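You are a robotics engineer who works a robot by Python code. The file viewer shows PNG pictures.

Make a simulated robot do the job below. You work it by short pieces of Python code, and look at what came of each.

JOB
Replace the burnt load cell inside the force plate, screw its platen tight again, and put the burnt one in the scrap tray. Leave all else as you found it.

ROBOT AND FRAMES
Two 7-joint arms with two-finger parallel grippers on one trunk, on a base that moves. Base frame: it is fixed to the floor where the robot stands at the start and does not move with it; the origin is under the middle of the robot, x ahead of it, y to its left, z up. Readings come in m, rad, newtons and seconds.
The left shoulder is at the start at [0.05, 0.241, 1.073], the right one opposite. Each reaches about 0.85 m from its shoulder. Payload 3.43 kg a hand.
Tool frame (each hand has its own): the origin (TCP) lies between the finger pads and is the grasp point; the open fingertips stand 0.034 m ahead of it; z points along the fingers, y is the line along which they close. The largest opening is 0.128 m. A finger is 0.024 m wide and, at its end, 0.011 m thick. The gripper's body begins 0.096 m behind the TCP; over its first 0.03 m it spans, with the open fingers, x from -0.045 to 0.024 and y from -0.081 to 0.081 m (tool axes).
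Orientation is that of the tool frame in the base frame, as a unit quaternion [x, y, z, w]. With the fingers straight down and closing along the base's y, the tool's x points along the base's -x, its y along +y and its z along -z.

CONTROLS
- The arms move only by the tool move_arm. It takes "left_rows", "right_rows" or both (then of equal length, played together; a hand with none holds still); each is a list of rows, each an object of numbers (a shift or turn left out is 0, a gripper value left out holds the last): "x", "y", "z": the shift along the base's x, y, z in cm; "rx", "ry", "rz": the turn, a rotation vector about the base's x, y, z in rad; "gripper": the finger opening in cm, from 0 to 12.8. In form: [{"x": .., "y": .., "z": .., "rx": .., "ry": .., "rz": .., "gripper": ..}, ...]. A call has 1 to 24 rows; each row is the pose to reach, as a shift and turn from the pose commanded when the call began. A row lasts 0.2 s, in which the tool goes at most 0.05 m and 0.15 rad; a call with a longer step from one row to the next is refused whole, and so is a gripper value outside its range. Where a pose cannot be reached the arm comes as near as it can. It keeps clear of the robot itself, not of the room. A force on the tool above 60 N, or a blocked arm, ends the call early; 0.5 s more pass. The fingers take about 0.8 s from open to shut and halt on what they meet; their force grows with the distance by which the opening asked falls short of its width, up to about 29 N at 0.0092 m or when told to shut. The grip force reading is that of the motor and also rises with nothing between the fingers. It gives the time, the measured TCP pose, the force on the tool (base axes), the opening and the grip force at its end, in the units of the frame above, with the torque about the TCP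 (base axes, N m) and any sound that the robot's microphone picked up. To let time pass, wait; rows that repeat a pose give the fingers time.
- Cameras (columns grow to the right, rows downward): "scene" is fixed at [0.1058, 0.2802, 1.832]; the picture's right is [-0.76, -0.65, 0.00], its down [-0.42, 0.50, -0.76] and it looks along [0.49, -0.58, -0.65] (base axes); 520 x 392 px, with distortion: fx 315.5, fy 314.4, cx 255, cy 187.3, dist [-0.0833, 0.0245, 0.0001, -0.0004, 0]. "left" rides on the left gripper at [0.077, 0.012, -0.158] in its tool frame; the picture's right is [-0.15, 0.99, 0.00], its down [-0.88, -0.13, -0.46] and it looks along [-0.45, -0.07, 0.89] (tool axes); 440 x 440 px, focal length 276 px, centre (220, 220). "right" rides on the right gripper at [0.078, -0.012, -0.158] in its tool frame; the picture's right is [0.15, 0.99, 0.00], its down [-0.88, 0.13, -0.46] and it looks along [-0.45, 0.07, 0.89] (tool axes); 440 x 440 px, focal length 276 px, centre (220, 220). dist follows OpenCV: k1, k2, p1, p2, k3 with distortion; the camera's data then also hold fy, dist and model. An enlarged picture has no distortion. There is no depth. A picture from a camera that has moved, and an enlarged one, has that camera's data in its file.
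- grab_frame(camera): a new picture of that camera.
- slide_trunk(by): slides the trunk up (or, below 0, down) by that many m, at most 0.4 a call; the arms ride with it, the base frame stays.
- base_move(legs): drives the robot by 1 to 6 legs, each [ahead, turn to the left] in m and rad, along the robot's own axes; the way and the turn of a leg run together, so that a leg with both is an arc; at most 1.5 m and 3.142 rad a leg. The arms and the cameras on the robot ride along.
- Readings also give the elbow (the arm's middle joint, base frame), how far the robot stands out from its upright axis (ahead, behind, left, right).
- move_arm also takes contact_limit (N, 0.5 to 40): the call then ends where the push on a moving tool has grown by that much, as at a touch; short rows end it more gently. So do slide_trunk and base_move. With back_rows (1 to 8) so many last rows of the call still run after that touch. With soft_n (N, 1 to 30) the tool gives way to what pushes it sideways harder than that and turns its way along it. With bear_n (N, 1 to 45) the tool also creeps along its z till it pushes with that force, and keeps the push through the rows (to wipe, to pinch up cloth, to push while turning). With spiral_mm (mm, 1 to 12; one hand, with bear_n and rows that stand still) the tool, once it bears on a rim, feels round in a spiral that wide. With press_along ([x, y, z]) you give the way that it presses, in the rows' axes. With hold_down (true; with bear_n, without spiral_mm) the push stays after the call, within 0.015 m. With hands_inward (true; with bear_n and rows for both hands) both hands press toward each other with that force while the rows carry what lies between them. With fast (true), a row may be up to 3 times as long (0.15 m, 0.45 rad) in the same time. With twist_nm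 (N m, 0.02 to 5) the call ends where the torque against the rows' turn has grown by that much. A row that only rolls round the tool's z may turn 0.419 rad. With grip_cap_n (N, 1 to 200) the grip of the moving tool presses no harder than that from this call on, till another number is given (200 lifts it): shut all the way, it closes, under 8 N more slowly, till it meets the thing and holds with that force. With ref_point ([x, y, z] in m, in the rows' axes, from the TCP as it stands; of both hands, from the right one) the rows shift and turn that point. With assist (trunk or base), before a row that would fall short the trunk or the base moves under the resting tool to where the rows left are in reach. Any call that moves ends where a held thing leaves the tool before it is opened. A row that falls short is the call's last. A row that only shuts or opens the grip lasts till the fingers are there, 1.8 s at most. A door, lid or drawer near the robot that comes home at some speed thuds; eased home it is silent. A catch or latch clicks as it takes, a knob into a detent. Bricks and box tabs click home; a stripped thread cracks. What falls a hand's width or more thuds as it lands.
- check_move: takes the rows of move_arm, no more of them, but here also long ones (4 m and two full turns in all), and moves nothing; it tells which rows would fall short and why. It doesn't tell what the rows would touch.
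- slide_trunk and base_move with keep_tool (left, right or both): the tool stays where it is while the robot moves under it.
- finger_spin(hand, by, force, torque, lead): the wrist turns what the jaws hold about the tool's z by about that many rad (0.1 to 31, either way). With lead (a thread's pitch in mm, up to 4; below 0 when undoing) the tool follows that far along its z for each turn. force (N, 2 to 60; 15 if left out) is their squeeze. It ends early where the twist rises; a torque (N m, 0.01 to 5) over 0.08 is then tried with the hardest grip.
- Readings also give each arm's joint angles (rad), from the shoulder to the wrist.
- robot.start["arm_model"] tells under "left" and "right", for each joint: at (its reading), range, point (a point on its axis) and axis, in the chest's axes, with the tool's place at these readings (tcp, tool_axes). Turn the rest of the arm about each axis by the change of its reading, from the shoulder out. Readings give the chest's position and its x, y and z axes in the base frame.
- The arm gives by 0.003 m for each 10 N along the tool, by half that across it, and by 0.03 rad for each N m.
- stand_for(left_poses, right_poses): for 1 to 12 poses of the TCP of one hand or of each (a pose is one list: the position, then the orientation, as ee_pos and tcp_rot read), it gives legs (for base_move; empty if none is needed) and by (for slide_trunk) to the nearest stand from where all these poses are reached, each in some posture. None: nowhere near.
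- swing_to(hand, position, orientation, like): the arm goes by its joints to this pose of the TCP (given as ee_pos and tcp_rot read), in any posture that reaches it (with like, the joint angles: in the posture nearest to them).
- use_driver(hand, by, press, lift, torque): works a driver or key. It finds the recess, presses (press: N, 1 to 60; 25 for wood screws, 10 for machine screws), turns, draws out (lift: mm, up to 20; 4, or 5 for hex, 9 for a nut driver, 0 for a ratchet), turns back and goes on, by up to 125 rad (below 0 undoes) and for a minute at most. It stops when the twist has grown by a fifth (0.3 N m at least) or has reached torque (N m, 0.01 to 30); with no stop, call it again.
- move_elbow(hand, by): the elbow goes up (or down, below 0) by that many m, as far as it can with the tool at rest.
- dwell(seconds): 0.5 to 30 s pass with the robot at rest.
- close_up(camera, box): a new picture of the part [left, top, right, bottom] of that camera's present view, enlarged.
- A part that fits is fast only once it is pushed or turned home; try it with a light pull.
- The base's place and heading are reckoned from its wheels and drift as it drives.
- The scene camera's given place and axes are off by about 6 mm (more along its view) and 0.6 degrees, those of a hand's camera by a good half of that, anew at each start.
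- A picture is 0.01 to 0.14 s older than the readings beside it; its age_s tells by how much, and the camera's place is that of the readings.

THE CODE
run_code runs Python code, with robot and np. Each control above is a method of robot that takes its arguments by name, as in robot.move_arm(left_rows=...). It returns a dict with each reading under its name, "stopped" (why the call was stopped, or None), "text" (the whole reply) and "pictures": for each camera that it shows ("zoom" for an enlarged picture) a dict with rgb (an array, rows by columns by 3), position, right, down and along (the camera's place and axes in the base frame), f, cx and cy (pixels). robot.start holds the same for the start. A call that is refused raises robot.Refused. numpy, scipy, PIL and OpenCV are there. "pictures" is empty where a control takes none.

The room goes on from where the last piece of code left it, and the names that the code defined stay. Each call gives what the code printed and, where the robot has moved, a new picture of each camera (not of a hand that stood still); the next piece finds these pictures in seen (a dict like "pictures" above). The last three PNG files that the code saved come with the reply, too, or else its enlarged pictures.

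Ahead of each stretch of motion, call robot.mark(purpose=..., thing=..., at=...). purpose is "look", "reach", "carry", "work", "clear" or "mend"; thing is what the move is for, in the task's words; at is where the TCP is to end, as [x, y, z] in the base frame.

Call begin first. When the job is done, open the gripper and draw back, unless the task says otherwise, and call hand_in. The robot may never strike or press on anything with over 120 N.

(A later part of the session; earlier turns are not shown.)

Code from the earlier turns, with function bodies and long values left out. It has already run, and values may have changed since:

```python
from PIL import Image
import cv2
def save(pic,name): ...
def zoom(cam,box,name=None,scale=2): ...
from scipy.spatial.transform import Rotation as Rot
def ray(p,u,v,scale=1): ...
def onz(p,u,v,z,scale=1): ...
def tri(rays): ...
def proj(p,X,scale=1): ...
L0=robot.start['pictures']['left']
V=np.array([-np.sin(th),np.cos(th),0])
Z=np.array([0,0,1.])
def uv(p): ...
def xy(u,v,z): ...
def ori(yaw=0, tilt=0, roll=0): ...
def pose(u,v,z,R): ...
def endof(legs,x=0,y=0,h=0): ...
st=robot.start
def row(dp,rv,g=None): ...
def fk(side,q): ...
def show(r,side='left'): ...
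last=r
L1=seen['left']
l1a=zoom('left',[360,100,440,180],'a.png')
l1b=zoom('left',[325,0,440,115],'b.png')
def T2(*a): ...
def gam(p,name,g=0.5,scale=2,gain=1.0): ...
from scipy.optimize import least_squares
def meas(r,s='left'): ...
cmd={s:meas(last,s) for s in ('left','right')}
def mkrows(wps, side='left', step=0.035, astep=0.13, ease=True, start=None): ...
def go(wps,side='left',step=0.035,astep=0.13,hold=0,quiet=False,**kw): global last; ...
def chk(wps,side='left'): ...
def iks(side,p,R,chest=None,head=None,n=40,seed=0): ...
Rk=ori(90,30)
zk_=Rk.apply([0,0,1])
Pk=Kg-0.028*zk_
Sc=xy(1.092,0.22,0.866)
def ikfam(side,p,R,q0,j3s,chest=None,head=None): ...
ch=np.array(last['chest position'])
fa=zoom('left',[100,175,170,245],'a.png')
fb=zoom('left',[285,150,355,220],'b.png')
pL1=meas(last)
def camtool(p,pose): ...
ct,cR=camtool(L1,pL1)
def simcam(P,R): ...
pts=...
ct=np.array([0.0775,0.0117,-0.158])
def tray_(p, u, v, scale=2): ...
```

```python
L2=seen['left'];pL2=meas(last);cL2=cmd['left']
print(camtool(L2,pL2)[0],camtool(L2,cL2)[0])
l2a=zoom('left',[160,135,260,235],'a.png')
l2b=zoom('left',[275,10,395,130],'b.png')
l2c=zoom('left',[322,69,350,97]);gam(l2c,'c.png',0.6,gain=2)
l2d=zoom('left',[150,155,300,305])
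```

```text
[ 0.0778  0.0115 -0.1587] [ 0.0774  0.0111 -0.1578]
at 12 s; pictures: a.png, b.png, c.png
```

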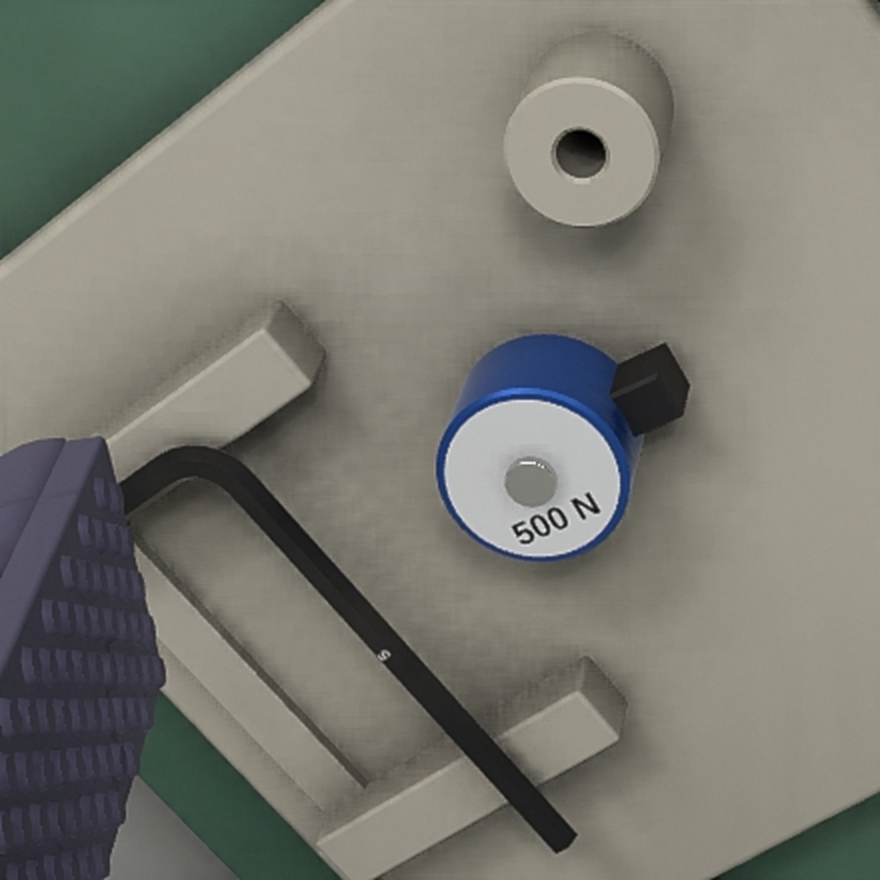

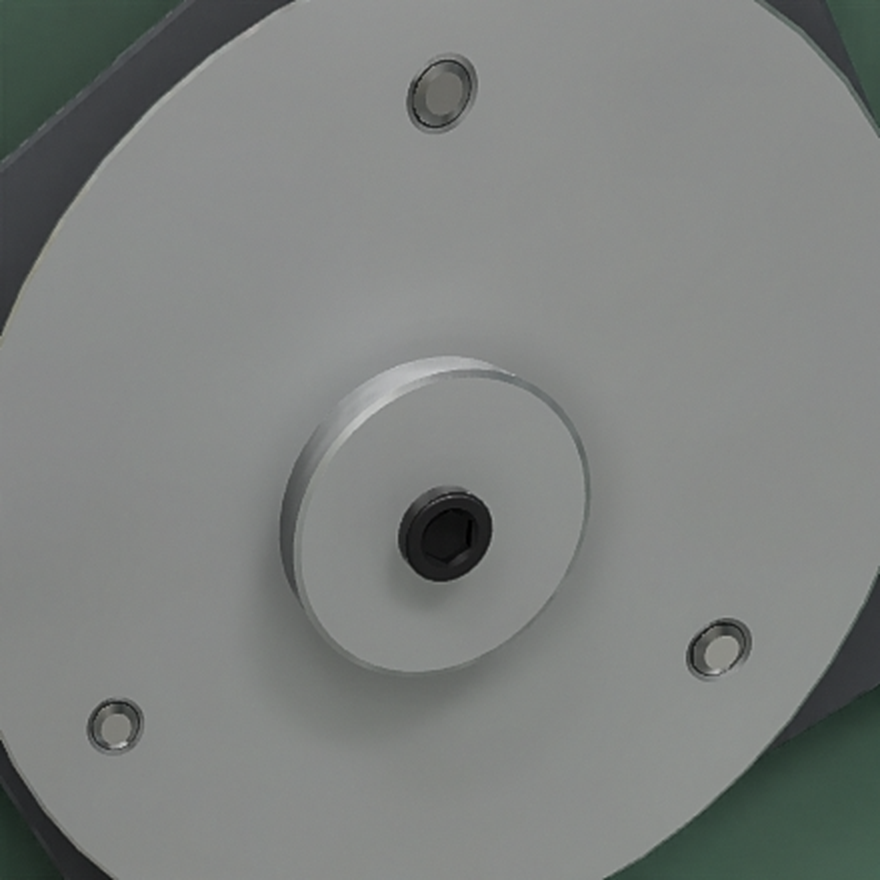

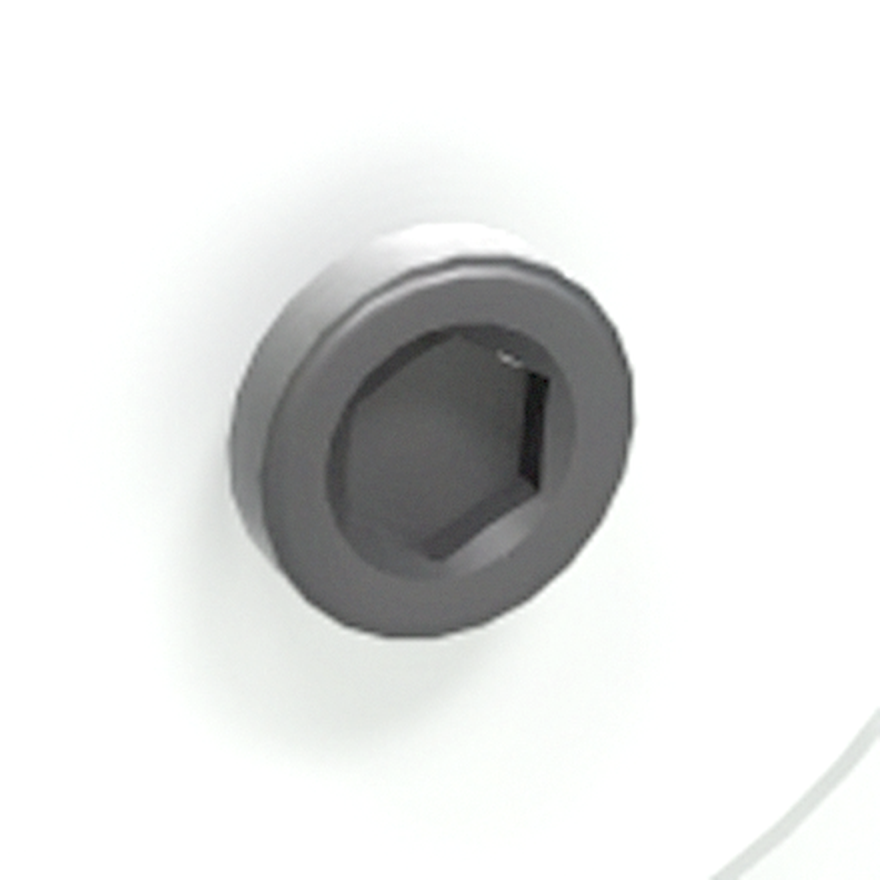

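```python
a_=np.radians(8.42);b_=np.radians(27.08)
ct=np.array([0.0784*np.cos(a_),0.0784*np.sin(a_),-0.1578])
_r=np.array([-np.sin(a_),np.cos(a_),0]);_a=np.array([-np.sin(b_)*np.cos(a_),-np.sin(b_)*np.sin(a_),np.cos(b_)]);cR=np.array([_r,np.cross(_a,_r),_a]).T
def toolpose(p):
    M=np.array([p['right'],p['down'],p['along']]).T; R=Rot.from_matrix(M@cR.T); return np.array(p['position'])-R.apply(ct),R
def nrm(p,u,v,scale=2):
    u=(u+0.5)/scale-0.5;v=(v+0.5)/scale-0.5
    return np.array([(u-p['cx'])/p['f'],(v-p['cy'])/p['f']])
views={};obs=[];fobs=[]
def addview(name,p,m=None):
    P,R=toolpose(p); views[name]=(P,R)
    if m is not None: print(name,'cam-meas',uv(P-m[0])*1000,np.degrees(uv((R*m[1].inv()).as_rotvec())))
def add(view,p,**k):
    for n,(u,v) in k.items(): obs.append((view,n,nrm(p,u,v)))
def addf(p,g,sx,sy,u,v): fobs.append((g,sx,sy,nrm(p,u,v)))
addview('1',L1,pL1);addview('2',L2,pL2)
add('1',l1a,holder=(357,180),cell=(635,325),k5=(717,543),bRt=(343,546),bRb=(306,530),bRt2=(414,521),bLt=(853,362),bLb=(810,347))
add('1',l1b,screw=(554,167),hub=(537,170),pinR=(255,150),pinB=(516,446))
add('2',l2a,holder=(581,154),cell=(530,485),k5=(384,655),bRt=(266,326),bRb=(281,300),bRt2=(312,383),bLt=(577,690),bLb=(587,656))
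add('2',l2b,screw=(448,537),hub=(443,524),pinR=(441,95),pinB=(116,728))
addf(fa,0.128,1,-1,438,188);addf(fa,0.128,-1,-1,546,528);addf(fb,0.128,1,1,250,188);addf(fb,0.128,-1,1,254,548)
addf(l2a,0.070,1,-1,105,436);addf(l2a,0.070,-1,-1,166,676)
HE=dict(t=np.zeros(3),r=np.zeros(3));LM={};VP={}
def camof(P,R,t=None,r=None):
    t=HE['t'] if t is None else t; r=HE['r'] if r is None else r
    return P+R.apply(ct+t),(R*Rot.from_rotvec(r)).as_matrix()@cR
def ba(verbose=True,sp=0.0003,sr=0.0012,extra=None):
    names=sorted({n for v,n,_ in obs if len({vv for vv,nn,_ in obs if nn==n})>1}); vs=list(views)
    X0=[]
    for n in names:
        rr=[]
        for v,nn,m in obs:
            if nn==n:
                o,M=camof(*views[v]);d=M@np.r_[m,1];rr.append((o,d/np.linalg.norm(d)))
        X0.append(tri(rr)[0])
    x0=np.r_[HE['t'],HE['r'],0.0113,0.034,0,np.zeros(6*len(vs)),np.ravel(X0)]
    def unp(x):
        vp={v:(views[v][0]+x[9+6*i:12+6*i],Rot.from_rotvec(x[12+6*i:15+6*i])*views[v][1]) for i,v in enumerate(vs)}
        return vp,dict(zip(names,x[9+6*len(vs):].reshape(-1,3)))
    def f(x):
        t,r=x[:3],x[3:6];vp,X=unp(x);res=[]
        cs={v:camof(*vp[v],t,r) for v in vs}
        for v,n,m in obs:
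            if n in X:
                q=cs[v][1].T@(X[n]-cs[v][0]);res+=list((q[:2]/q[2]-m)/0.0007)
        o,M=camof(np.zeros(3),Rot.identity(),t,r)
        for g,sx,sy,m in fobs:
            q=M.T@(np.array([sx*x[6],sy*(g/2+x[8]),x[7]])-o);res+=list((q[:2]/q[2]-m)/0.001)
        res+=list(t/0.0035)+list(r/0.006)+[(x[6]-0.0115)/0.0007,(x[7]-0.034)/0.0005,x[8]/0.001]
        res+=list((x[9:9+6*len(vs)].reshape(-1,6)/np.array([sp]*3+[sr]*3)).ravel())
        if extra: res+=list(extra(X))
        return np.array(res)
    s=least_squares(f,x0,x_scale=0.001); x=s.x
    HE['t'],HE['r']=x[:3],x[3:6];vp,X=unp(x);LM.update(X);VP.update(vp)
    C=np.linalg.inv(s.jac.T@s.jac);sd=np.sqrt(np.diag(C))
    if verbose:
        print('cost',2*s.cost,'n',len(s.fun)-len(x),'HE t',x[:3]*1000,sd[:3]*1000,'r',np.degrees(x[3:6]),np.degrees(sd[3:6]),'finger',x[6:9])
        for i,v in enumerate(vs): print(' view',v,(x[9+6*i:12+6*i]*1000).round(2),np.degrees(x[12+6*i:15+6*i]).round(2))
        for i,n in enumerate(names): print(' ',n,uv(X[n]),(sd[9+6*len(vs)+3*i:][:3]*1000).round(1))
    return s
s=ba()
```

```text
1 cam-meas [ 0.0047  0.5708 -0.1615] [0.0123 0.0048 0.0813]
2 cam-meas [-0.2117 -0.5034  0.7859] [-0.0875  0.0078 -0.0664]
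cost 12.102438752677875 n 24 HE t [-0.4049 -0.7413 -5.4035] [0.8072 0.4503 1.2372] r [-0.2022 -0.302   0.3443] [0.0973 0.167  0.0927] finger [0.0115 0.0341 0.0001]
 view 1 [ 0.05 -0.    0.03] [ 0.01 -0.01 -0.03]
 view 2 [-0.05  0.   -0.03] [-0.    0.    0.01]
  bLb [1.2942 0.3017 0.8078] [2.1 1.5 3.3]
  bLt [1.2952 0.3023 0.8167] [2.1 1.4 3.2]
  bRb [1.293  0.2231 0.8078] [1.6 0.8 2.7]
  bRt [1.2924 0.2228 0.8191] [1.5 0.8 2.6]
  bRt2 [1.2931 0.2341 0.8187] [1.6 0.8 2.7]
  cell [1.2711 0.2639 0.829 ] [1.6 1.  2.8]
  holder [1.2336 0.2287 0.8253] [1.2 0.8 2.6]
  hub [1.0989 0.2269 0.8641] [0.6 0.7 2.3]
  k5 [1.3135 0.2761 0.824 ] [1.9 1.1 2.9]
  pinB [1.1435 0.2276 0.8466] [0.8 0.7 2.4]
  pinR [1.0772 0.1894 0.8471] [0.6 0.6 2.2]
  screw [1.0994 0.2277 0.8678] [0.6 0.7 2.3]
at 12 s; pictures: none, as the robot has not moved
```

```python
Kg=xy(1.3135,0.277,0.8215); Pk=Kg-0.028*zk_
robot.mark(purpose='reach',thing='hex key',at=list(map(float,Pk)))
r=go([(Pk-0.045*zk_,Rk,1.2)],step=0.03,astep=0.11)
```

```text
stopped: None | t 13.6
left uv [1.2765 0.2766 0.8859] F [ 0.075   0.1199 -0.3   ] T [-0.0045  0.0195  0.    ] open 0.0118 grip 0.1
  q [1.918, 1.052, -2.121, 1.042, 1.738, -0.935, 1.782] elbow [0.8643 0.3102 1.1237]
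  chest [ 0.5342 -0.1249  1.073 ] base [0.4898, -0.2427, -0.473] | stops so far: 1
  err mm [-0.5136 -0.4306  1.1801] deg [-0.1195  0.0343 -0.1156]
at 14 s; pictures: scene, left
```

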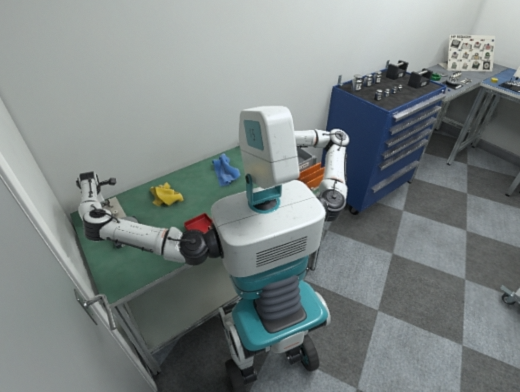

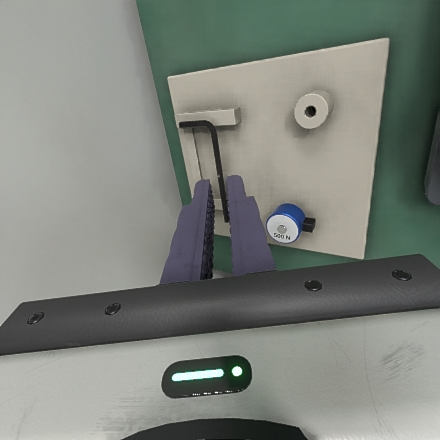

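```python
print(last['text'])
L3=seen['left'];pL3=meas(last)
l3a=zoom('left',[165,95,255,185],'a.png')
l3b=zoom('left',[185,160,265,240],'b.png')
l3c=zoom('left',[200,85,365,250],'c.png')
```

```text
clock: 13.6
left_ee_pos: [1.306, -0.0165, 0.8859]
left_tcp_rot: [-0.601, 0.756, -0.203, 0.16]
left_force: [0.1, 0.1, -0.3]
left_ft_torque: [0.0, 0.02, 0.0]
left_opening: 0.0118
left_grasp_force: 0.1
left_joint angles: [1.918, 1.052, -2.121, 1.042, 1.738, -0.935, 1.782]
left_elbow: [0.9118, 0.1086, 1.1237]
right_ee_pos: [0.7457, -0.5137, 0.9657]
right_tcp_rot: [0.234, 0.972, 0.0, 0.0]
right_force: [0.0, -0.5, -0.2]
right_ft_torque: [0.03, 0.0, -0.03]
right_opening: 0.1281
right_grasp_force: 0.0
right_joint angles: [1.822, 0.661, -1.4, 2.068, -1.236, 1.754, -1.688]
right_elbow: [0.5673, -0.7445, 1.1403]
left joints allow a turn about the tool's z of: [4.712, -1.222]
trunk travel left (down, up): [-0.245, 0.156]
robot x, y, heading: [0.4898, -0.2427, -0.473]
stands out: [0.656, 0.28, 0.606, 0.478]
chest position: [0.4926, -0.2414, 1.073]
chest axes: [[0.8905, -0.4551, 0.0], [0.4551, 0.8905, 0.0], [0.0, 0.0, 1.0]]
stops so far: 1
at 14 s; pictures: a.png, b.png, c.png
```

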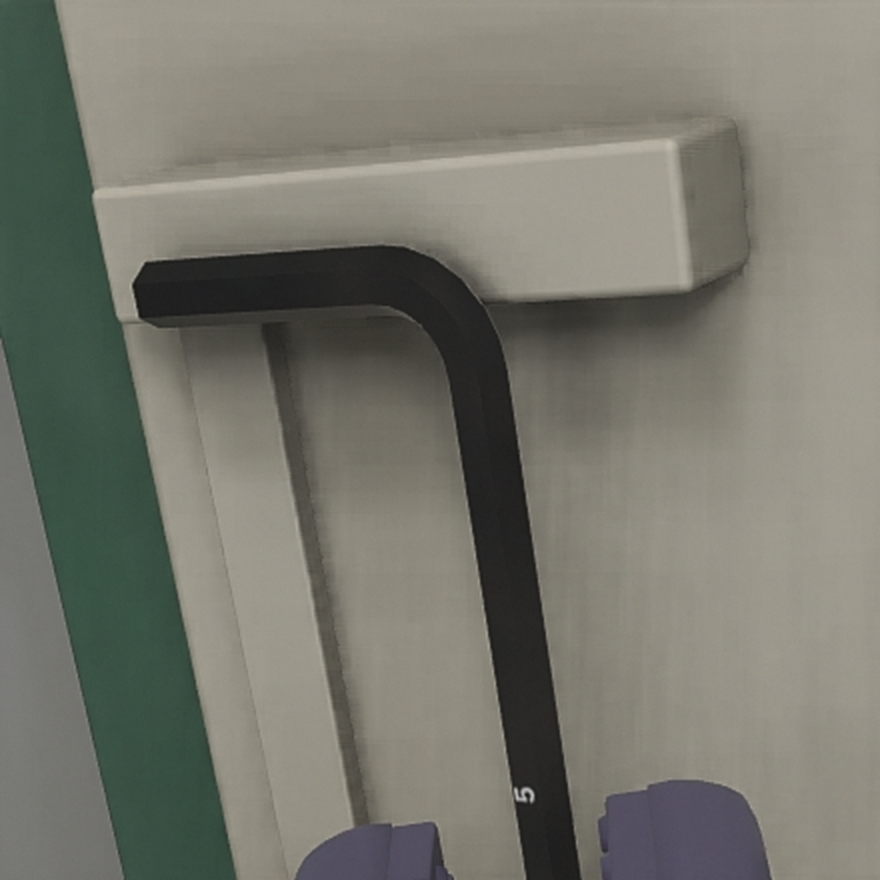

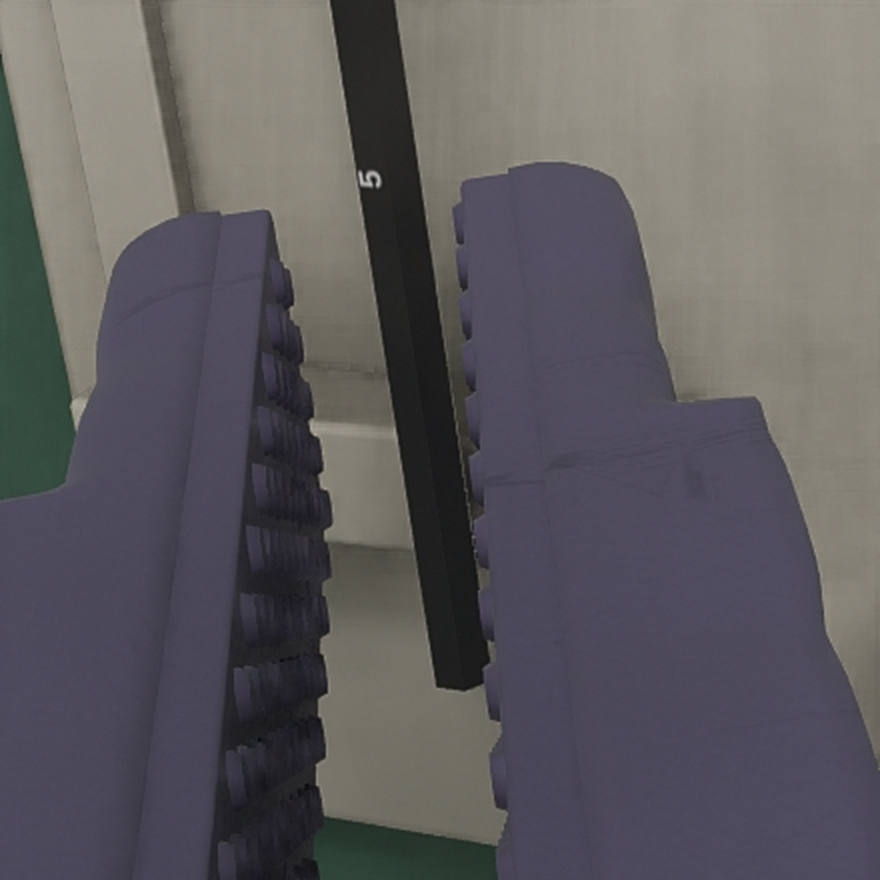

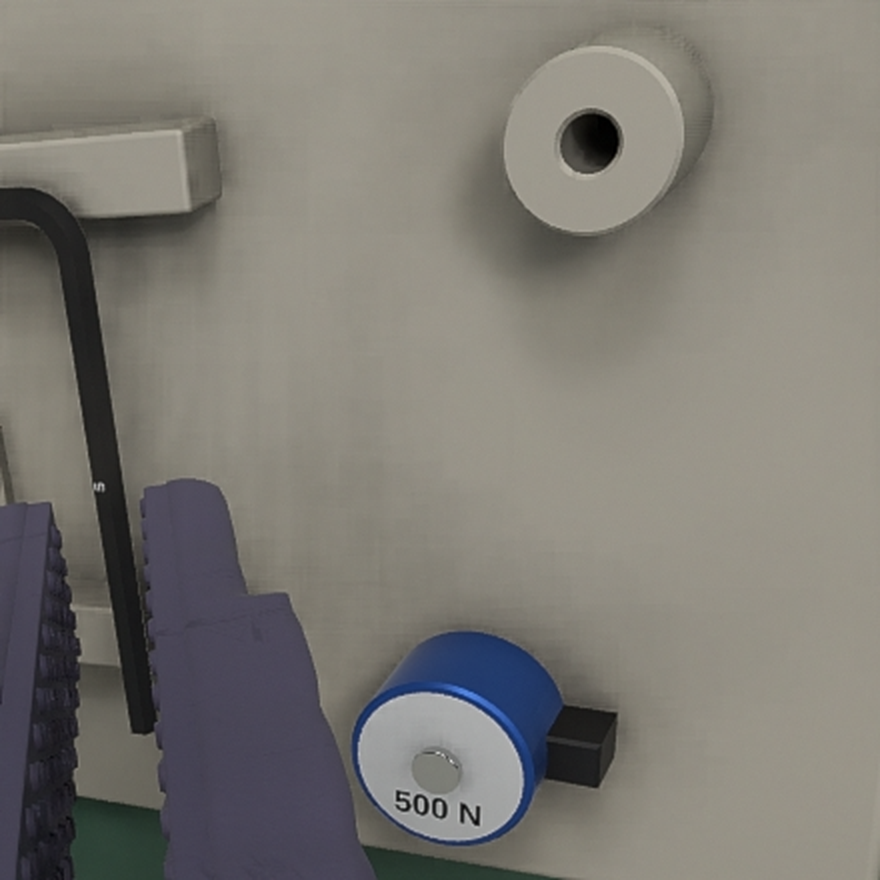

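```python
addview('3',L3,pL3)
add('3',l3a,k5=(524,794),bRt=(673,141),bRb=(737,117),bRt2=(689,291))
add('3',l3c,holder=(589,142))
addf(l3b,0.0118,1,-1,270,210);addf(l3b,0.0118,1,1,460,180)
s=ba()
def rayv(view,p,u,v,scale=2):
    o,M=camof(*VP.get(view,views[view]));d=M@np.r_[nrm(p,u,v,scale),1];return o,d/np.linalg.norm(d)
def onzv(view,p,u,v,z):
    o,d=rayv(view,p,u,v);return o+d*(z-o[2])/d[2]
def projv(view,p,X,scale=2):
    o,M=camof(*VP.get(view,views[view])) if isinstance(view,str) else camof(*view); q=(np.array(X)-o)@M
    return (np.stack([p['cx']+p['f']*q[...,0]/q[...,2],p['cy']+p['f']*q[...,1]/q[...,2]],-1)+0.5)*scale-0.5
zc_=LM['k5'][2]-0.0025
print('key axis v3',[uv(onzv('3',*a,zc_)) for a in [(l3a,482,400),(l3a,552,870),(l3b,458,660)]])
print('key axis v2',[uv(onzv('2',*a,zc_)) for a in [(l2a,260,505),(l2a,566,843)]])
print('short',[uv(onzv('3',*a,zc_)) for a in [(l3a,144,294),(l3a,360,276)]])
print('cell',uv(onzv('3',l3c,435,773,LM['cell'][2])))
print('board',[uv(onzv('3',L3,2*u+.5,2*v+.5,LM['bRb'][2])) for u,v in [(168,77),(389,38),(366,259)]])
```

```text
3 cam-meas [ 0.4418 -0.0223 -0.7886] [0.0634 0.0909 0.0414]
cost 20.313440694717823 n 38 HE t [ 0.2002 -0.463  -6.9247] [0.4734 0.342  0.7611] r [-0.1431 -0.3019  0.3746] [0.0797 0.1182 0.0752] finger [0.0116 0.0341 0.0006]
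 view 1 [ 0.07 -0.03  0.02] [-0.01 -0.01 -0.04]
 view 2 [-0.07  0.01 -0.04] [-0.    0.01  0.03]
 view 3 [0.   0.02 0.02] [ 0.   -0.   -0.01]
  bLb [1.2935 0.301  0.8095] [1.6 1.  2.6]
  bLt [1.2945 0.3016 0.8184] [1.6 1.  2.6]
  bRb [1.2919 0.2222 0.8099] [0.9 0.4 1.6]
  bRt [1.2919 0.2223 0.8208] [0.9 0.3 1.6]
  bRt2 [1.2928 0.2338 0.8199] [1.  0.4 1.7]
  cell [1.2703 0.2632 0.8309] [1.2 0.7 2.1]
  holder [1.2326 0.2277 0.828 ] [0.7 0.4 1.5]
  hub [1.0984 0.2261 0.8665] [0.4 0.6 1.7]
  k5 [1.3127 0.2753 0.8258] [1.4 0.6 2. ]
  pinB [1.1428 0.2269 0.8489] [0.5 0.6 1.8]
  pinR [1.0768 0.1888 0.8494] [0.4 0.5 1.6]
  screw [1.0988 0.2269 0.8702] [0.4 0.6 1.7]
key axis v3 [array([1.3119, 0.2409, 0.8233]), array([1.3125, 0.2836, 0.8233]), array([1.3133, 0.3206, 0.8233])]
key axis v2 [array([1.3123, 0.2438, 0.8233]), array([1.3131, 0.3227, 0.8233])]
short [array([1.3455, 0.2301, 0.8233]), array([1.3221, 0.2301, 0.8233])]
cell [1.2561 0.3189 0.8309]
board [array([1.3578, 0.1918, 0.8099]), array([1.1928, 0.1941, 0.8099]), array([1.1926, 0.3496, 0.8099])]
at 14 s; pictures: none, as the robot has not moved
```

```python
Rk=Rot.from_rotvec([0,0,np.radians(-0.8)])*ori(90,30); zk_=Rk.apply([0,0,1])
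Kg=xy(1.3125,0.276,0.8233); Pk=Kg-0.0275*zk_
robot.mark(purpose='reach',thing='hex key',at=list(map(float,Pk)))
r=go([(Pk,Rk)],step=0.012,contact_limit=3)
L4=r['pictures'].get('left') ;pL4=meas(last)
l4a=zoom('left',[160,95,260,195],'a.png')
l4b=zoom('left',[185,160,265,240],'b.png')
l4c=zoom('left',[200,80,380,260],'c.png')
```

```text
stopped: None | t 15.7
left uv [1.2964 0.2763 0.8474] F [-0.4346  0.1053  0.    ] T [-0.0097 -0.0022  0.02  ] open 0.0118 grip 0.0
  q [1.765, 0.969, -2.068, 0.876, 1.82, -0.867, 1.682] elbow [0.8834 0.2883 1.1025]
  chest [ 0.5343 -0.1249  1.073 ] base [0.4898, -0.2427, -0.473] | stops so far: 1
  err mm [-2.3051  0.1441  0.2843] deg [-0.0385  0.1224  0.0392]
at 16 s; pictures: scene, left, a.png, b.png, c.png
```

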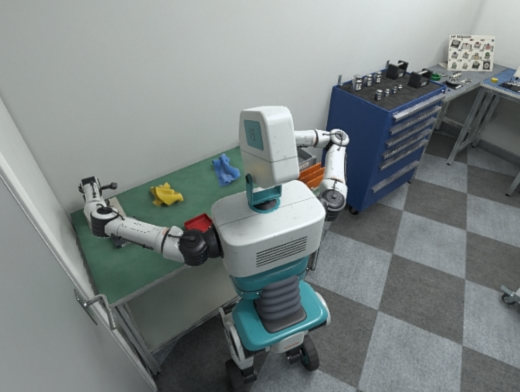

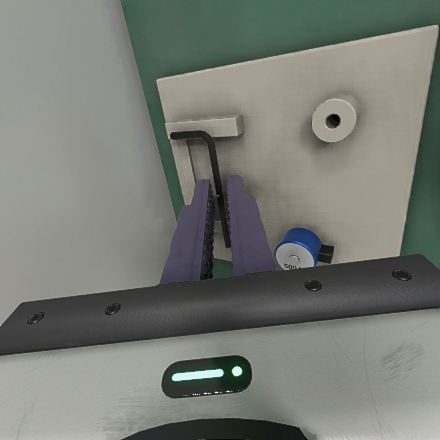

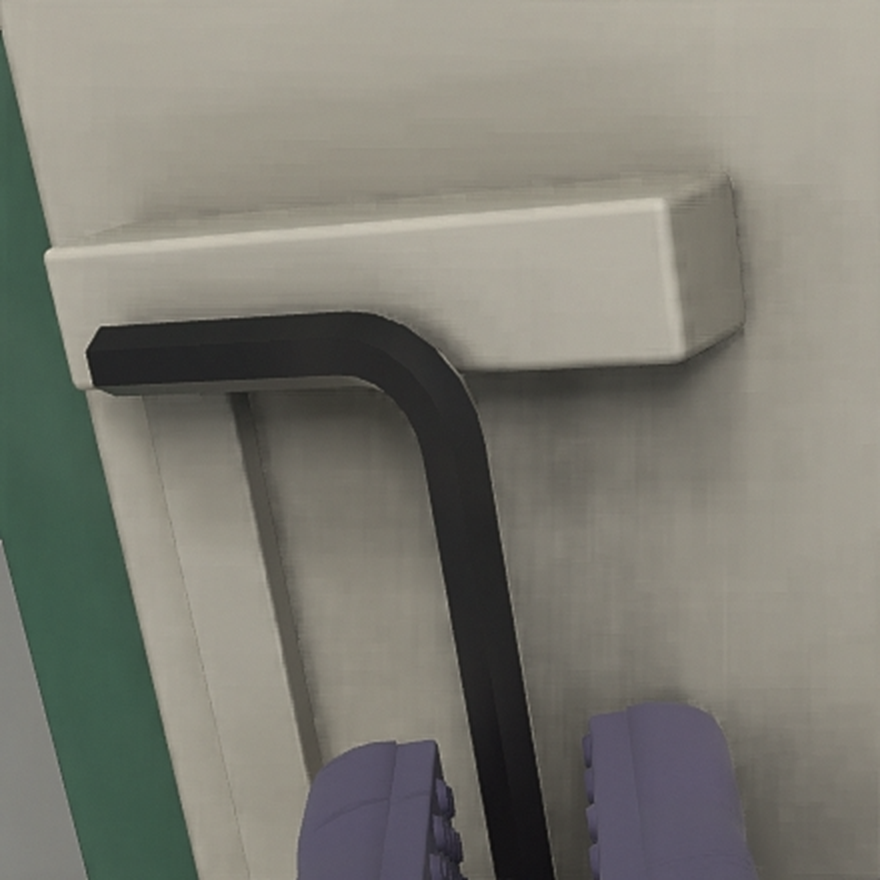

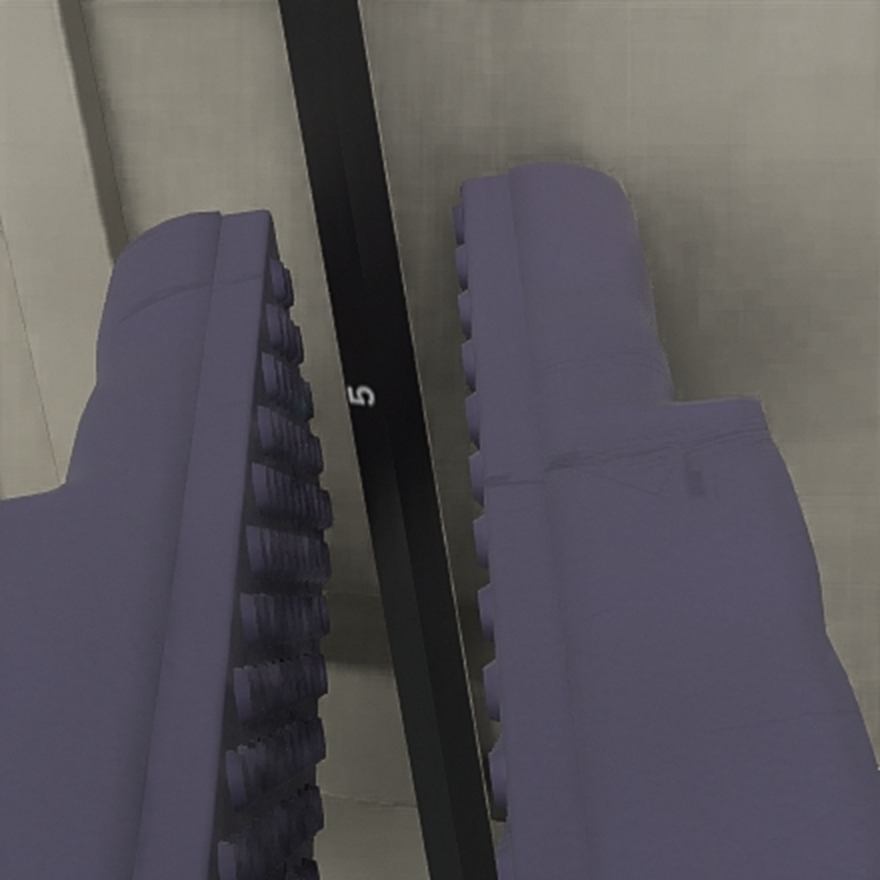

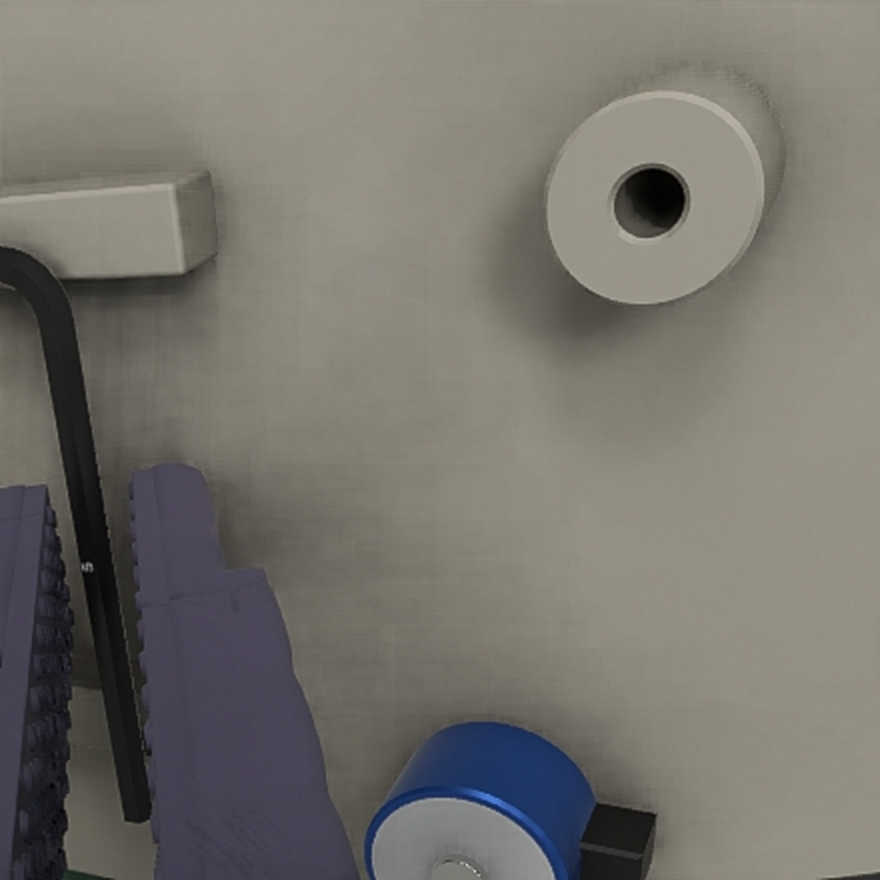

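```python
L4=seen['left']
addview('4',l4a,pL4)
add('4',l4a,bRt=(663,199),bRb=(731,171),bRt2=(680,361))
add('4',l4b,k5=(361,395))
add('4',l4c,holder=(649,203))
add('4',l4a,ktipv=(86,352));add('3',l3a,ktipv=(132,284))
s=ba()
P,R=VP['4']
kc=LM['k5']-0.0025*Z
print('key centre in tool',R.inv().apply(kc-P))
for th_ in (0.008,0.011): print('near finger corner z', (P+R.apply([0,0.0059+th_,0.034]))[2], LM['bRb'][2])
```

```text
4 cam-meas [ 1.1567 -0.9951 -0.1556] [-0.0376 -0.036   0.0587]
cost 23.986985917539446 n 49 HE t [-0.0108 -0.3939 -6.9816] [0.4241 0.3221 0.7445] r [-0.1313 -0.2457  0.3943] [0.076  0.105  0.0718] finger [0.0116 0.0341 0.0006]
 view 1 [ 0.09 -0.05  0.02] [-0.01 -0.02 -0.05]
 view 2 [-0.11  0.   -0.06] [-0.    0.02  0.02]
 view 3 [-0.12 -0.14 -0.04] [-0.01  0.01 -0.02]
 view 4 [0.14 0.18 0.08] [ 0.01 -0.01  0.01]
  bLb [1.2933 0.3006 0.8098] [1.5 1.  2.5]
  bLt [1.2943 0.3012 0.8187] [1.5 1.  2.4]
  bRb [1.2916 0.2219 0.8102] [0.8 0.3 1.4]
  bRt [1.2917 0.2219 0.8211] [0.8 0.3 1.4]
  bRt2 [1.2926 0.2335 0.8201] [0.9 0.3 1.5]
  cell [1.2702 0.2629 0.8311] [1.1 0.7 2. ]
  holder [1.2324 0.2275 0.8282] [0.5 0.3 1.3]
  hub [1.0983 0.2261 0.8667] [0.4 0.6 1.6]
  k5 [1.3125 0.2751 0.8256] [1.2 0.5 1.7]
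  ktipv [1.3443 0.2286 0.8258] [3.7 0.3 4.3]
  pinB [1.1427 0.2267 0.8491] [0.5 0.5 1.7]
  pinR [1.0767 0.1888 0.8496] [0.4 0.5 1.5]
  screw [1.0988 0.2268 0.8703] [0.4 0.6 1.6]
key centre in tool [ 0.0003 -0.0008  0.0284]
near finger corner z 0.8109181143787396 0.8101693175335573
near finger corner z 0.8094216347199843 0.8101693175335573
at 16 s; pictures: none, as the robot has not moved
```

```python
Pk=cmd['left'][0]+Rk.apply([0,-0.0006,0.002])
r=go([(Pk,Rk)],step=0.001,contact_limit=2)
r=go([(cmd['left'][0],cmd['left'][1],0.0)],hold=2)
print(r['text'].splitlines()[-3:])
pL5=meas(last)
l5a=zoom('left',[160,95,260,195],'a.png')
l5b=zoom('left',[175,160,275,260],'b.png')
```

```text
stopped: None | t 16.9
left uv [1.2995 0.2767 0.8465] F [0.5623 0.2319 0.9   ] T [0.0292 0.0067 0.    ] open 0.0117 grip 0.2
  q [1.756, 0.96, -2.065, 0.86, 1.826, -0.867, 1.674] elbow [0.8859 0.2883 1.0997]
  chest [ 0.5342 -0.1249  1.073 ] base [0.4898, -0.2427, -0.473] | stops so far: 1
  err mm [-0.7361  0.5676  0.8164] deg [-0.0572  0.0994  0.1076]
stopped: None | t 18.1
left uv [1.3002 0.2758 0.8458] F [-0.2621  0.2476  0.1   ] T [-0.0097 -0.0022  0.01  ] open 0.0044 grip 29.0
  q [1.759, 0.963, -2.065, 0.867, 1.824, -0.867, 1.679] elbow [0.8858 0.2863 1.1013]
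  chest [ 0.5341 -0.1249  1.073 ] base [0.4898, -0.2427, -0.473] | stops so far: 1
  err mm [-0.0998 -0.4148  0.1164] deg [-0.0572  0.0994  0.1076]
['chest position: [0.4925, -0.2414, 1.073]', 'chest axes: [[0.8905, -0.4551, 0.0001], [0.4551, 0.8905, 0.0001], [-0.0001, 0.0, 1.0]]', 'stops so far: 1']
at 18 s; pictures: scene, left, a.png, b.png
```

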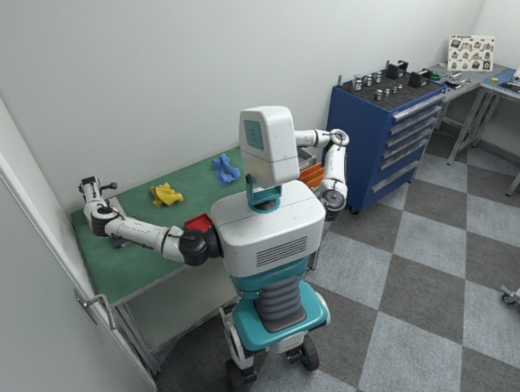

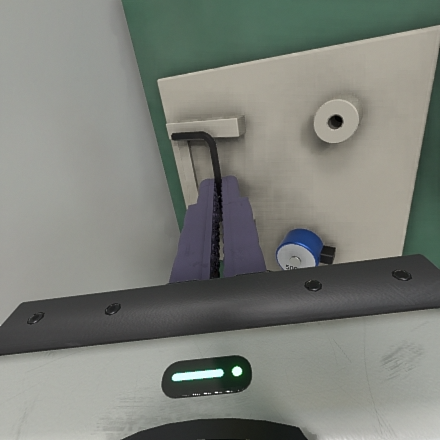

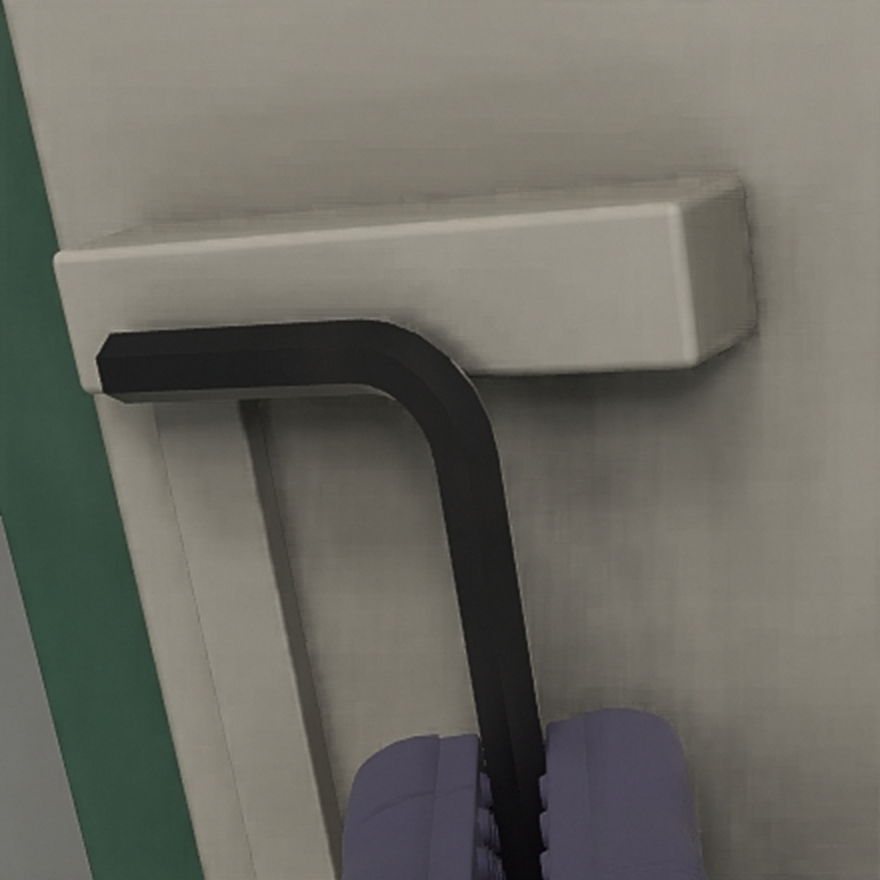

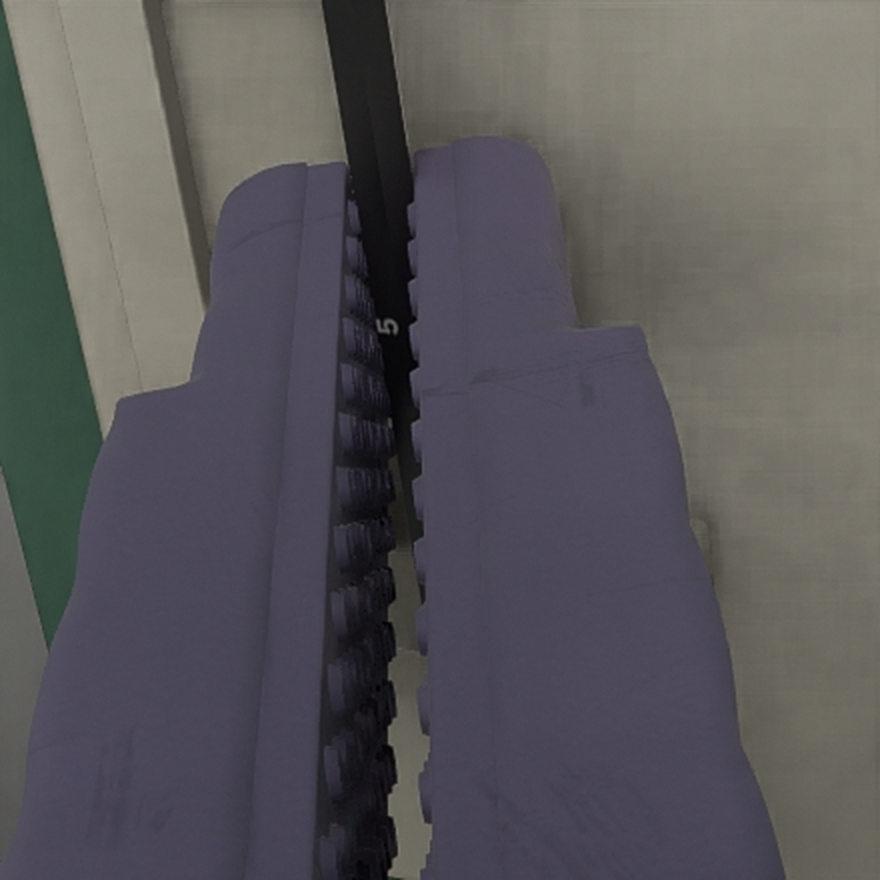

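```python
L5=seen['left']; addview('5',l5a,pL5)
add('5',l5a,bRt=(675,205),bRb=(744,177),bRt2=(692,367))
s=ba(verbose=False)
KEYPOSE=(cmd['left'][0].copy(),cmd['left'][1]); KEYV=VP['5']; qkey=list(last['left_joint angles'])
Sc=LM['screw']
hv=np.array([uv(onzv('2',l2c,*q,Sc[2]-0.0003)) for q in [(460,335),(548,378),(538,487),(438,562),(345,515),(352,405)]])
c=hv.mean(0);print(c,uv(Sc),np.linalg.norm(hv-c,axis=1),np.degrees(np.arctan2(*(hv-c)[:,[1,0]].T)))
hd=np.array([uv(onzv('2',l2c,*q,Sc[2]-0.0005)) for q in [(634,410),(410,638),(262,480),(490,255)]]);print(np.linalg.norm(hd-c,axis=1))
ID=(np.zeros(3),Rot.identity())
def keymodel(par):
    # par: corner x,y,z in tool, rotvec ; key frame: e1 along long leg toward bend, e2 short leg
    C=par[:3];Rr=Rot.from_rotvec(par[3:6]);e1=Rr.apply([1,0,0]);e2=Rr.apply([0,-np.cos(np.pi/6),0.5]);e3=np.cross(e1,e2)
    return C,e1,e2,e3
LS=0.0335
def keypts(par,LS=LS):
    C,e1,e2,e3=keymodel(par);a=np.arange(6)*np.pi/3;rv=0.005/np.sqrt(3)
    hx=lambda c,x:c+rv*(np.outer(np.cos(a),x)+np.outer(np.sin(a),e3))
    return hx(C+LS*e2,e1),hx(C+0.009*e2,e1),hx(C-0.009*e1,e2),hx(C-0.035*e1,e2)
def drawkey(p,par,name,LS=LS,g=0.7):
    im=cv2.resize(((p['rgb']/255.)**g*255).astype(np.uint8),None,fx=2,fy=2,interpolation=cv2.INTER_CUBIC)
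    hs=[projv(ID,p,h) for h in keypts(par,LS)]
    for A,Bq in ((hs[0],hs[1]),(hs[2],hs[3])):
        cv2.polylines(im,[cv2.convexHull((np.vstack([A,Bq])*16).astype(np.int32))],True,(255,0,0),1,cv2.LINE_AA,4)
    Image.fromarray(im).save(name); return im
P,R=VP['5']
print(R.inv().apply(onzv('5',l5a,110,368,0.8231)-P),R.inv().apply(onzv('5',l5a,340,353,0.8231)-P),R.inv().apply(onzv('5',l5a,468,480,0.8231)-P),R.inv().apply(onzv('5',l5a,504,700,0.8231)-P))
kpar=np.array([0.0458,0,0.0262,0,0,0]); drawkey(l5a,kpar,'a.png');
```

```text
5 cam-meas [-1.0845 -0.9933  0.9587] [-0.0829  0.0515 -0.0023]
[1.0987 0.227  0.8702] [1.0988 0.2268 0.8705] [0.0028 0.0029 0.0028 0.003  0.0029 0.003 ] [-123.586   178.635   121.0148   59.0005   -2.2733  -59.5508]
[0.0049 0.0049 0.0048 0.0048]
[ 0.0445 -0.0288  0.0439] [ 0.0447 -0.0084  0.0322] [0.0344 0.0002 0.0272] [0.0163 0.0001 0.0272]
at 18 s; pictures: a.png
```

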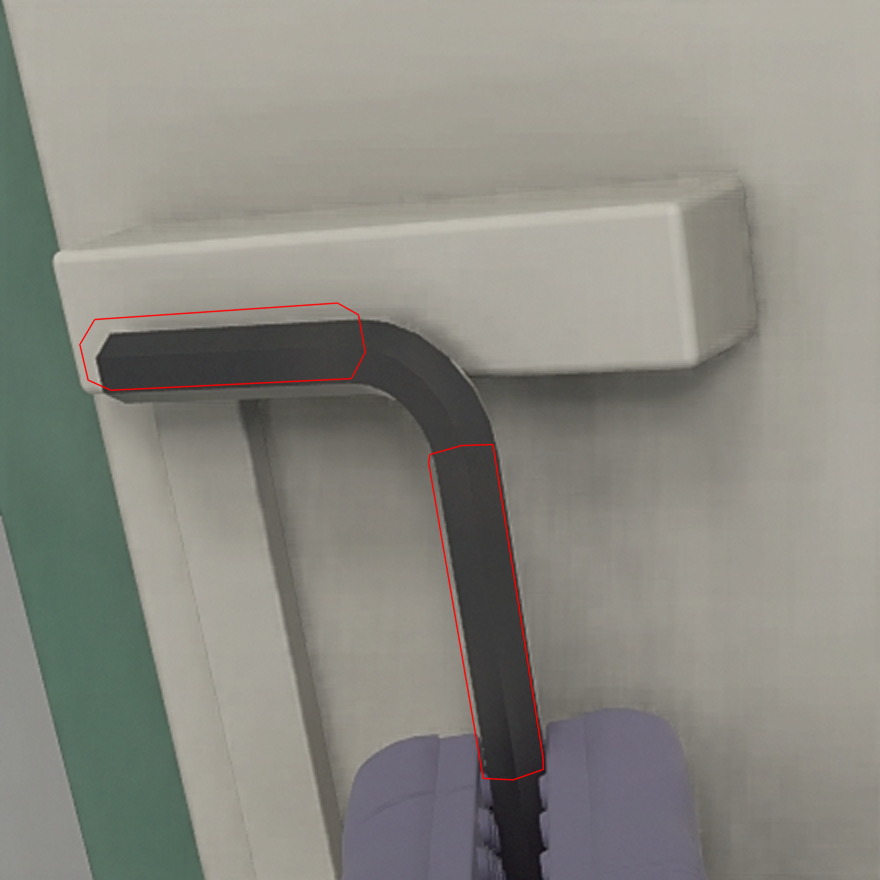

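```python
print('bench left edge',[uv(onzv('2',L2,2*u+.5,2*v+.5,0.802)) for u,v in [(228,272),(440,178)]], 'back',uv(onzv('2',L2,0,2*46,0.802)))
kpar=np.array([0.0447,0,0.027,0,0,0]);LS=0.033
def keypose(tip,ps,par=None):
    C,e1,e2,e3=keymodel(kpar if par is None else par)
    w1=Rot.from_rotvec([0,0,np.radians(ps)]).apply(V);w2=-Z
    R=Rot.from_matrix(np.array([w1,w2,np.cross(w1,w2)]).T@np.array([e1,e2,e3]))
    return np.array(tip)-R.apply(C+LS*e2),R
def keypath(Pa,Ra,Pb,Rb_,ps,n=8):
    out=[];Wa=Pa-0.236*Ra.apply([0,0,1]);Wb=Pb-0.236*Rb_.apply([0,0,1])
    f=lambda t:Rot.from_rotvec([0,0,np.radians(ps*t)])*ori(90-180*t,30+30*t)
    da=(Ra*f(0).inv()).as_rotvec();db=(Rb_*f(1).inv()).as_rotvec()
    for t in np.arange(1,n+1)/n:
        R=Rot.from_rotvec(da*(1-t)+db*t)*f(t);W=Wa+(Wb-Wa)*t+0.02*np.sin(np.pi*t)*Z
        out.append((W+0.236*R.apply([0,0,1]),R))
    return out
dz=0.14
Pu,Ru=keypose(Sc+0.02*Z,29)
path=keypath(KEYPOSE[0]+dz*Z,KEYPOSE[1],Pu,Ru,29)
for j3 in (-1.5,-2.1):
    q=np.array(qkey)
    for P,R in path+[keypose(Sc-0.003*Z,ps) for ps in (29,45,60,75,90)]:
        q,e,c=ikfam('left',P,R,q,(j3,),chest=ch+dz*Z)[0]; print(uv(P).round(3),q.round(2),e.round(3),c<1e-7)
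```

```text
bench left edge [array([1.3779, 0.4081, 0.802 ]), array([1.0459, 0.4167, 0.802 ])] back [ 1.3813 -0.0352  0.802 ]
[1.281 0.259 0.985] [ 1.46  1.11 -1.5   1.16  1.31 -0.97  1.6 ] [0.857 0.32  1.197] True
[1.26  0.244 0.983] [ 1.42  1.19 -1.5   1.39  1.12 -0.96  1.49] [0.838 0.337 1.195] True
[1.237 0.231 0.98 ] [ 1.38  1.25 -1.5   1.58  0.93 -0.98  1.36] [0.823 0.348 1.192] True
[1.214 0.218 0.976] [ 1.33  1.29 -1.5   1.74  0.74 -1.03  1.21] [0.813 0.354 1.189] True
[1.188 0.207 0.969] [ 1.26  1.3  -1.5   1.88  0.56 -1.13  1.04] [0.808 0.358 1.184] True
[1.161 0.196 0.959] [ 1.18  1.3  -1.5   2.    0.4  -1.26  0.84] [0.807 0.357 1.175] True
[1.131 0.186 0.948] [ 1.09  1.26 -1.5   2.09  0.25 -1.42  0.6 ] [0.81  0.353 1.162] True
[1.1   0.176 0.937] [ 0.99  1.21 -1.5   2.16  0.11 -1.6   0.33] [0.816 0.344 1.144] True
[1.1   0.176 0.914] [ 0.93  1.18 -1.5   2.12  0.06 -1.57  0.36] [0.816 0.34  1.133] True
[1.114 0.179 0.914] [ 1.02  0.99 -1.5   1.93  0.21 -1.81  0.46] [0.856 0.3   1.116] True
[1.126 0.184 0.914] [ 1.09  0.85 -1.5   1.7   0.35 -1.94  0.55] [0.885 0.262 1.112] True
[1.136 0.193 0.914] [ 1.14  0.72 -1.5   1.43  0.47 -2.01  0.63] [0.906 0.225 1.112] True
[1.144 0.203 0.914] [ 1.19  0.59 -1.5   1.09  0.58 -2.04  0.68] [0.923 0.185 1.115] True
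[1.281 0.259 0.985] [ 1.82  1.07 -2.1   1.16  1.56 -0.79  1.63] [0.862 0.313 1.244] True
[1.26  0.244 0.983] [ 1.84  1.15 -2.1   1.39  1.28 -0.79  1.57] [0.844 0.331 1.242] True
[1.237 0.231 0.98 ] [ 1.84  1.21 -2.1   1.58  1.02 -0.84  1.47] [0.83  0.342 1.237] True
[1.214 0.218 0.976] [ 1.82  1.25 -2.1   1.74  0.79 -0.93  1.35] [0.821 0.349 1.231] True
[1.188 0.207 0.969] [ 1.77  1.27 -2.1   1.88  0.6  -1.05  1.18] [0.818 0.352 1.225] True
[1.161 0.196 0.959] [ 1.7   1.26 -2.1   2.    0.44 -1.19  0.99] [0.821 0.35  1.218] True
[1.131 0.186 0.948] [ 1.61  1.22 -2.1   2.09  0.31 -1.37  0.77] [0.83  0.344 1.208] True
[1.1   0.176 0.937] [ 1.51  1.16 -2.1   2.16  0.21 -1.56  0.53] [0.844 0.332 1.195] True
[1.1   0.176 0.914] [ 1.44  1.13 -2.1   2.12  0.17 -1.55  0.58] [0.849 0.326 1.184] True
[1.114 0.179 0.914] [ 1.49  0.93 -2.1   1.93  0.45 -1.71  0.73] [0.892 0.279 1.188] True
[1.126 0.184 0.914] [ 1.52  0.78 -2.1   1.7   0.7  -1.78  0.84] [0.917 0.239 1.192] True
[1.136 0.193 0.914] [ 1.52  0.65 -2.1   1.43  0.91 -1.81  0.89] [0.933 0.202 1.19 ] True
[1.144 0.203 0.914] [ 1.49  0.53 -2.1   1.09  1.09 -1.84  0.87] [0.943 0.166 1.181] True
at 18 s; pictures: none, as the robot has not moved
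```

```python
def keypath(Pa,Ra,Pb,Rb_,ps,n=8):
    out=[];Wa=Pa-0.236*Ra.apply([0,0,1]);Wb=Pb-0.236*Rb_.apply([0,0,1])
    f=lambda t:Rot.from_rotvec([0,0,np.radians(ps*t)])*ori(90-180*t,30+30*t)
    da=(Ra*f(0).inv()).as_rotvec();db=(Rb_*f(1).inv()).as_rotvec()
    for t in np.arange(1,n+1)/n:
        R=Rot.from_rotvec(da*(1-t)+db*t)*f(t);W=Wa+(Wb-Wa)*t+np.sin(np.pi*t)*(0.02*Z-0.04*V)
        out.append((W+0.236*R.apply([0,0,1]),R))
    return out
robot.mark(purpose='carry',thing='hex key',at=list(map(float,keypose(Sc,29)[0])))
r=robot.slide_trunk(by=0.14);last=r;show(r)
for s_ in cmd: cmd[s_]=(cmd[s_][0]+0.14*Z,cmd[s_][1])
print(uv(meas(r)[0]-cmd['left'][0]))
Pu,Ru=keypose(Sc+0.02*Z,29)
path=keypath(*cmd['left'],Pu,Ru,29)
chk(path)
if not r['stopped'] and r['left_opening']>0.003:
    r=go(path,astep=0.14)
    l6a=zoom('left',[160,95,260,195]);drawkey(l6a,kpar,'a.png',LS)
```

```text
stopped: None | t 20.3
left uv [1.2995 0.277  0.9845] F [ 0.2397 -0.1501  0.    ] T [-0.012   0.0075  0.    ] open 0.0044 grip 29.4
  q [1.777, 0.951, -2.11, 0.859, 1.861, -0.855, 1.669] elbow [0.8871 0.2832 1.2418]
  chest [ 0.5334 -0.1245  1.2123] base [0.4898, -0.2427, -0.473] | stops so far: 1
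[-0.0008  0.0009 -0.0012]
every row is in reach
stopped: None | t 25.1
left uv [1.0983 0.1777 0.9376] F [-0.2095  0.4649 -1.3   ] T [ 0.015  0.024 -0.04 ] open 0.0044 grip 28.6
  q [1.555, 1.15, -2.155, 2.168, 0.218, -1.566, 0.553] elbow [0.8474 0.3282 1.2007]
  chest [ 0.5332 -0.1245  1.2127] base [0.4898, -0.2427, -0.473] | stops so far: 1
  err mm [-1.7209  1.3965  0.5696] deg [ 0.3208 -0.1648 -0.0459]
at 25 s; pictures: scene, right, left, a.png
```

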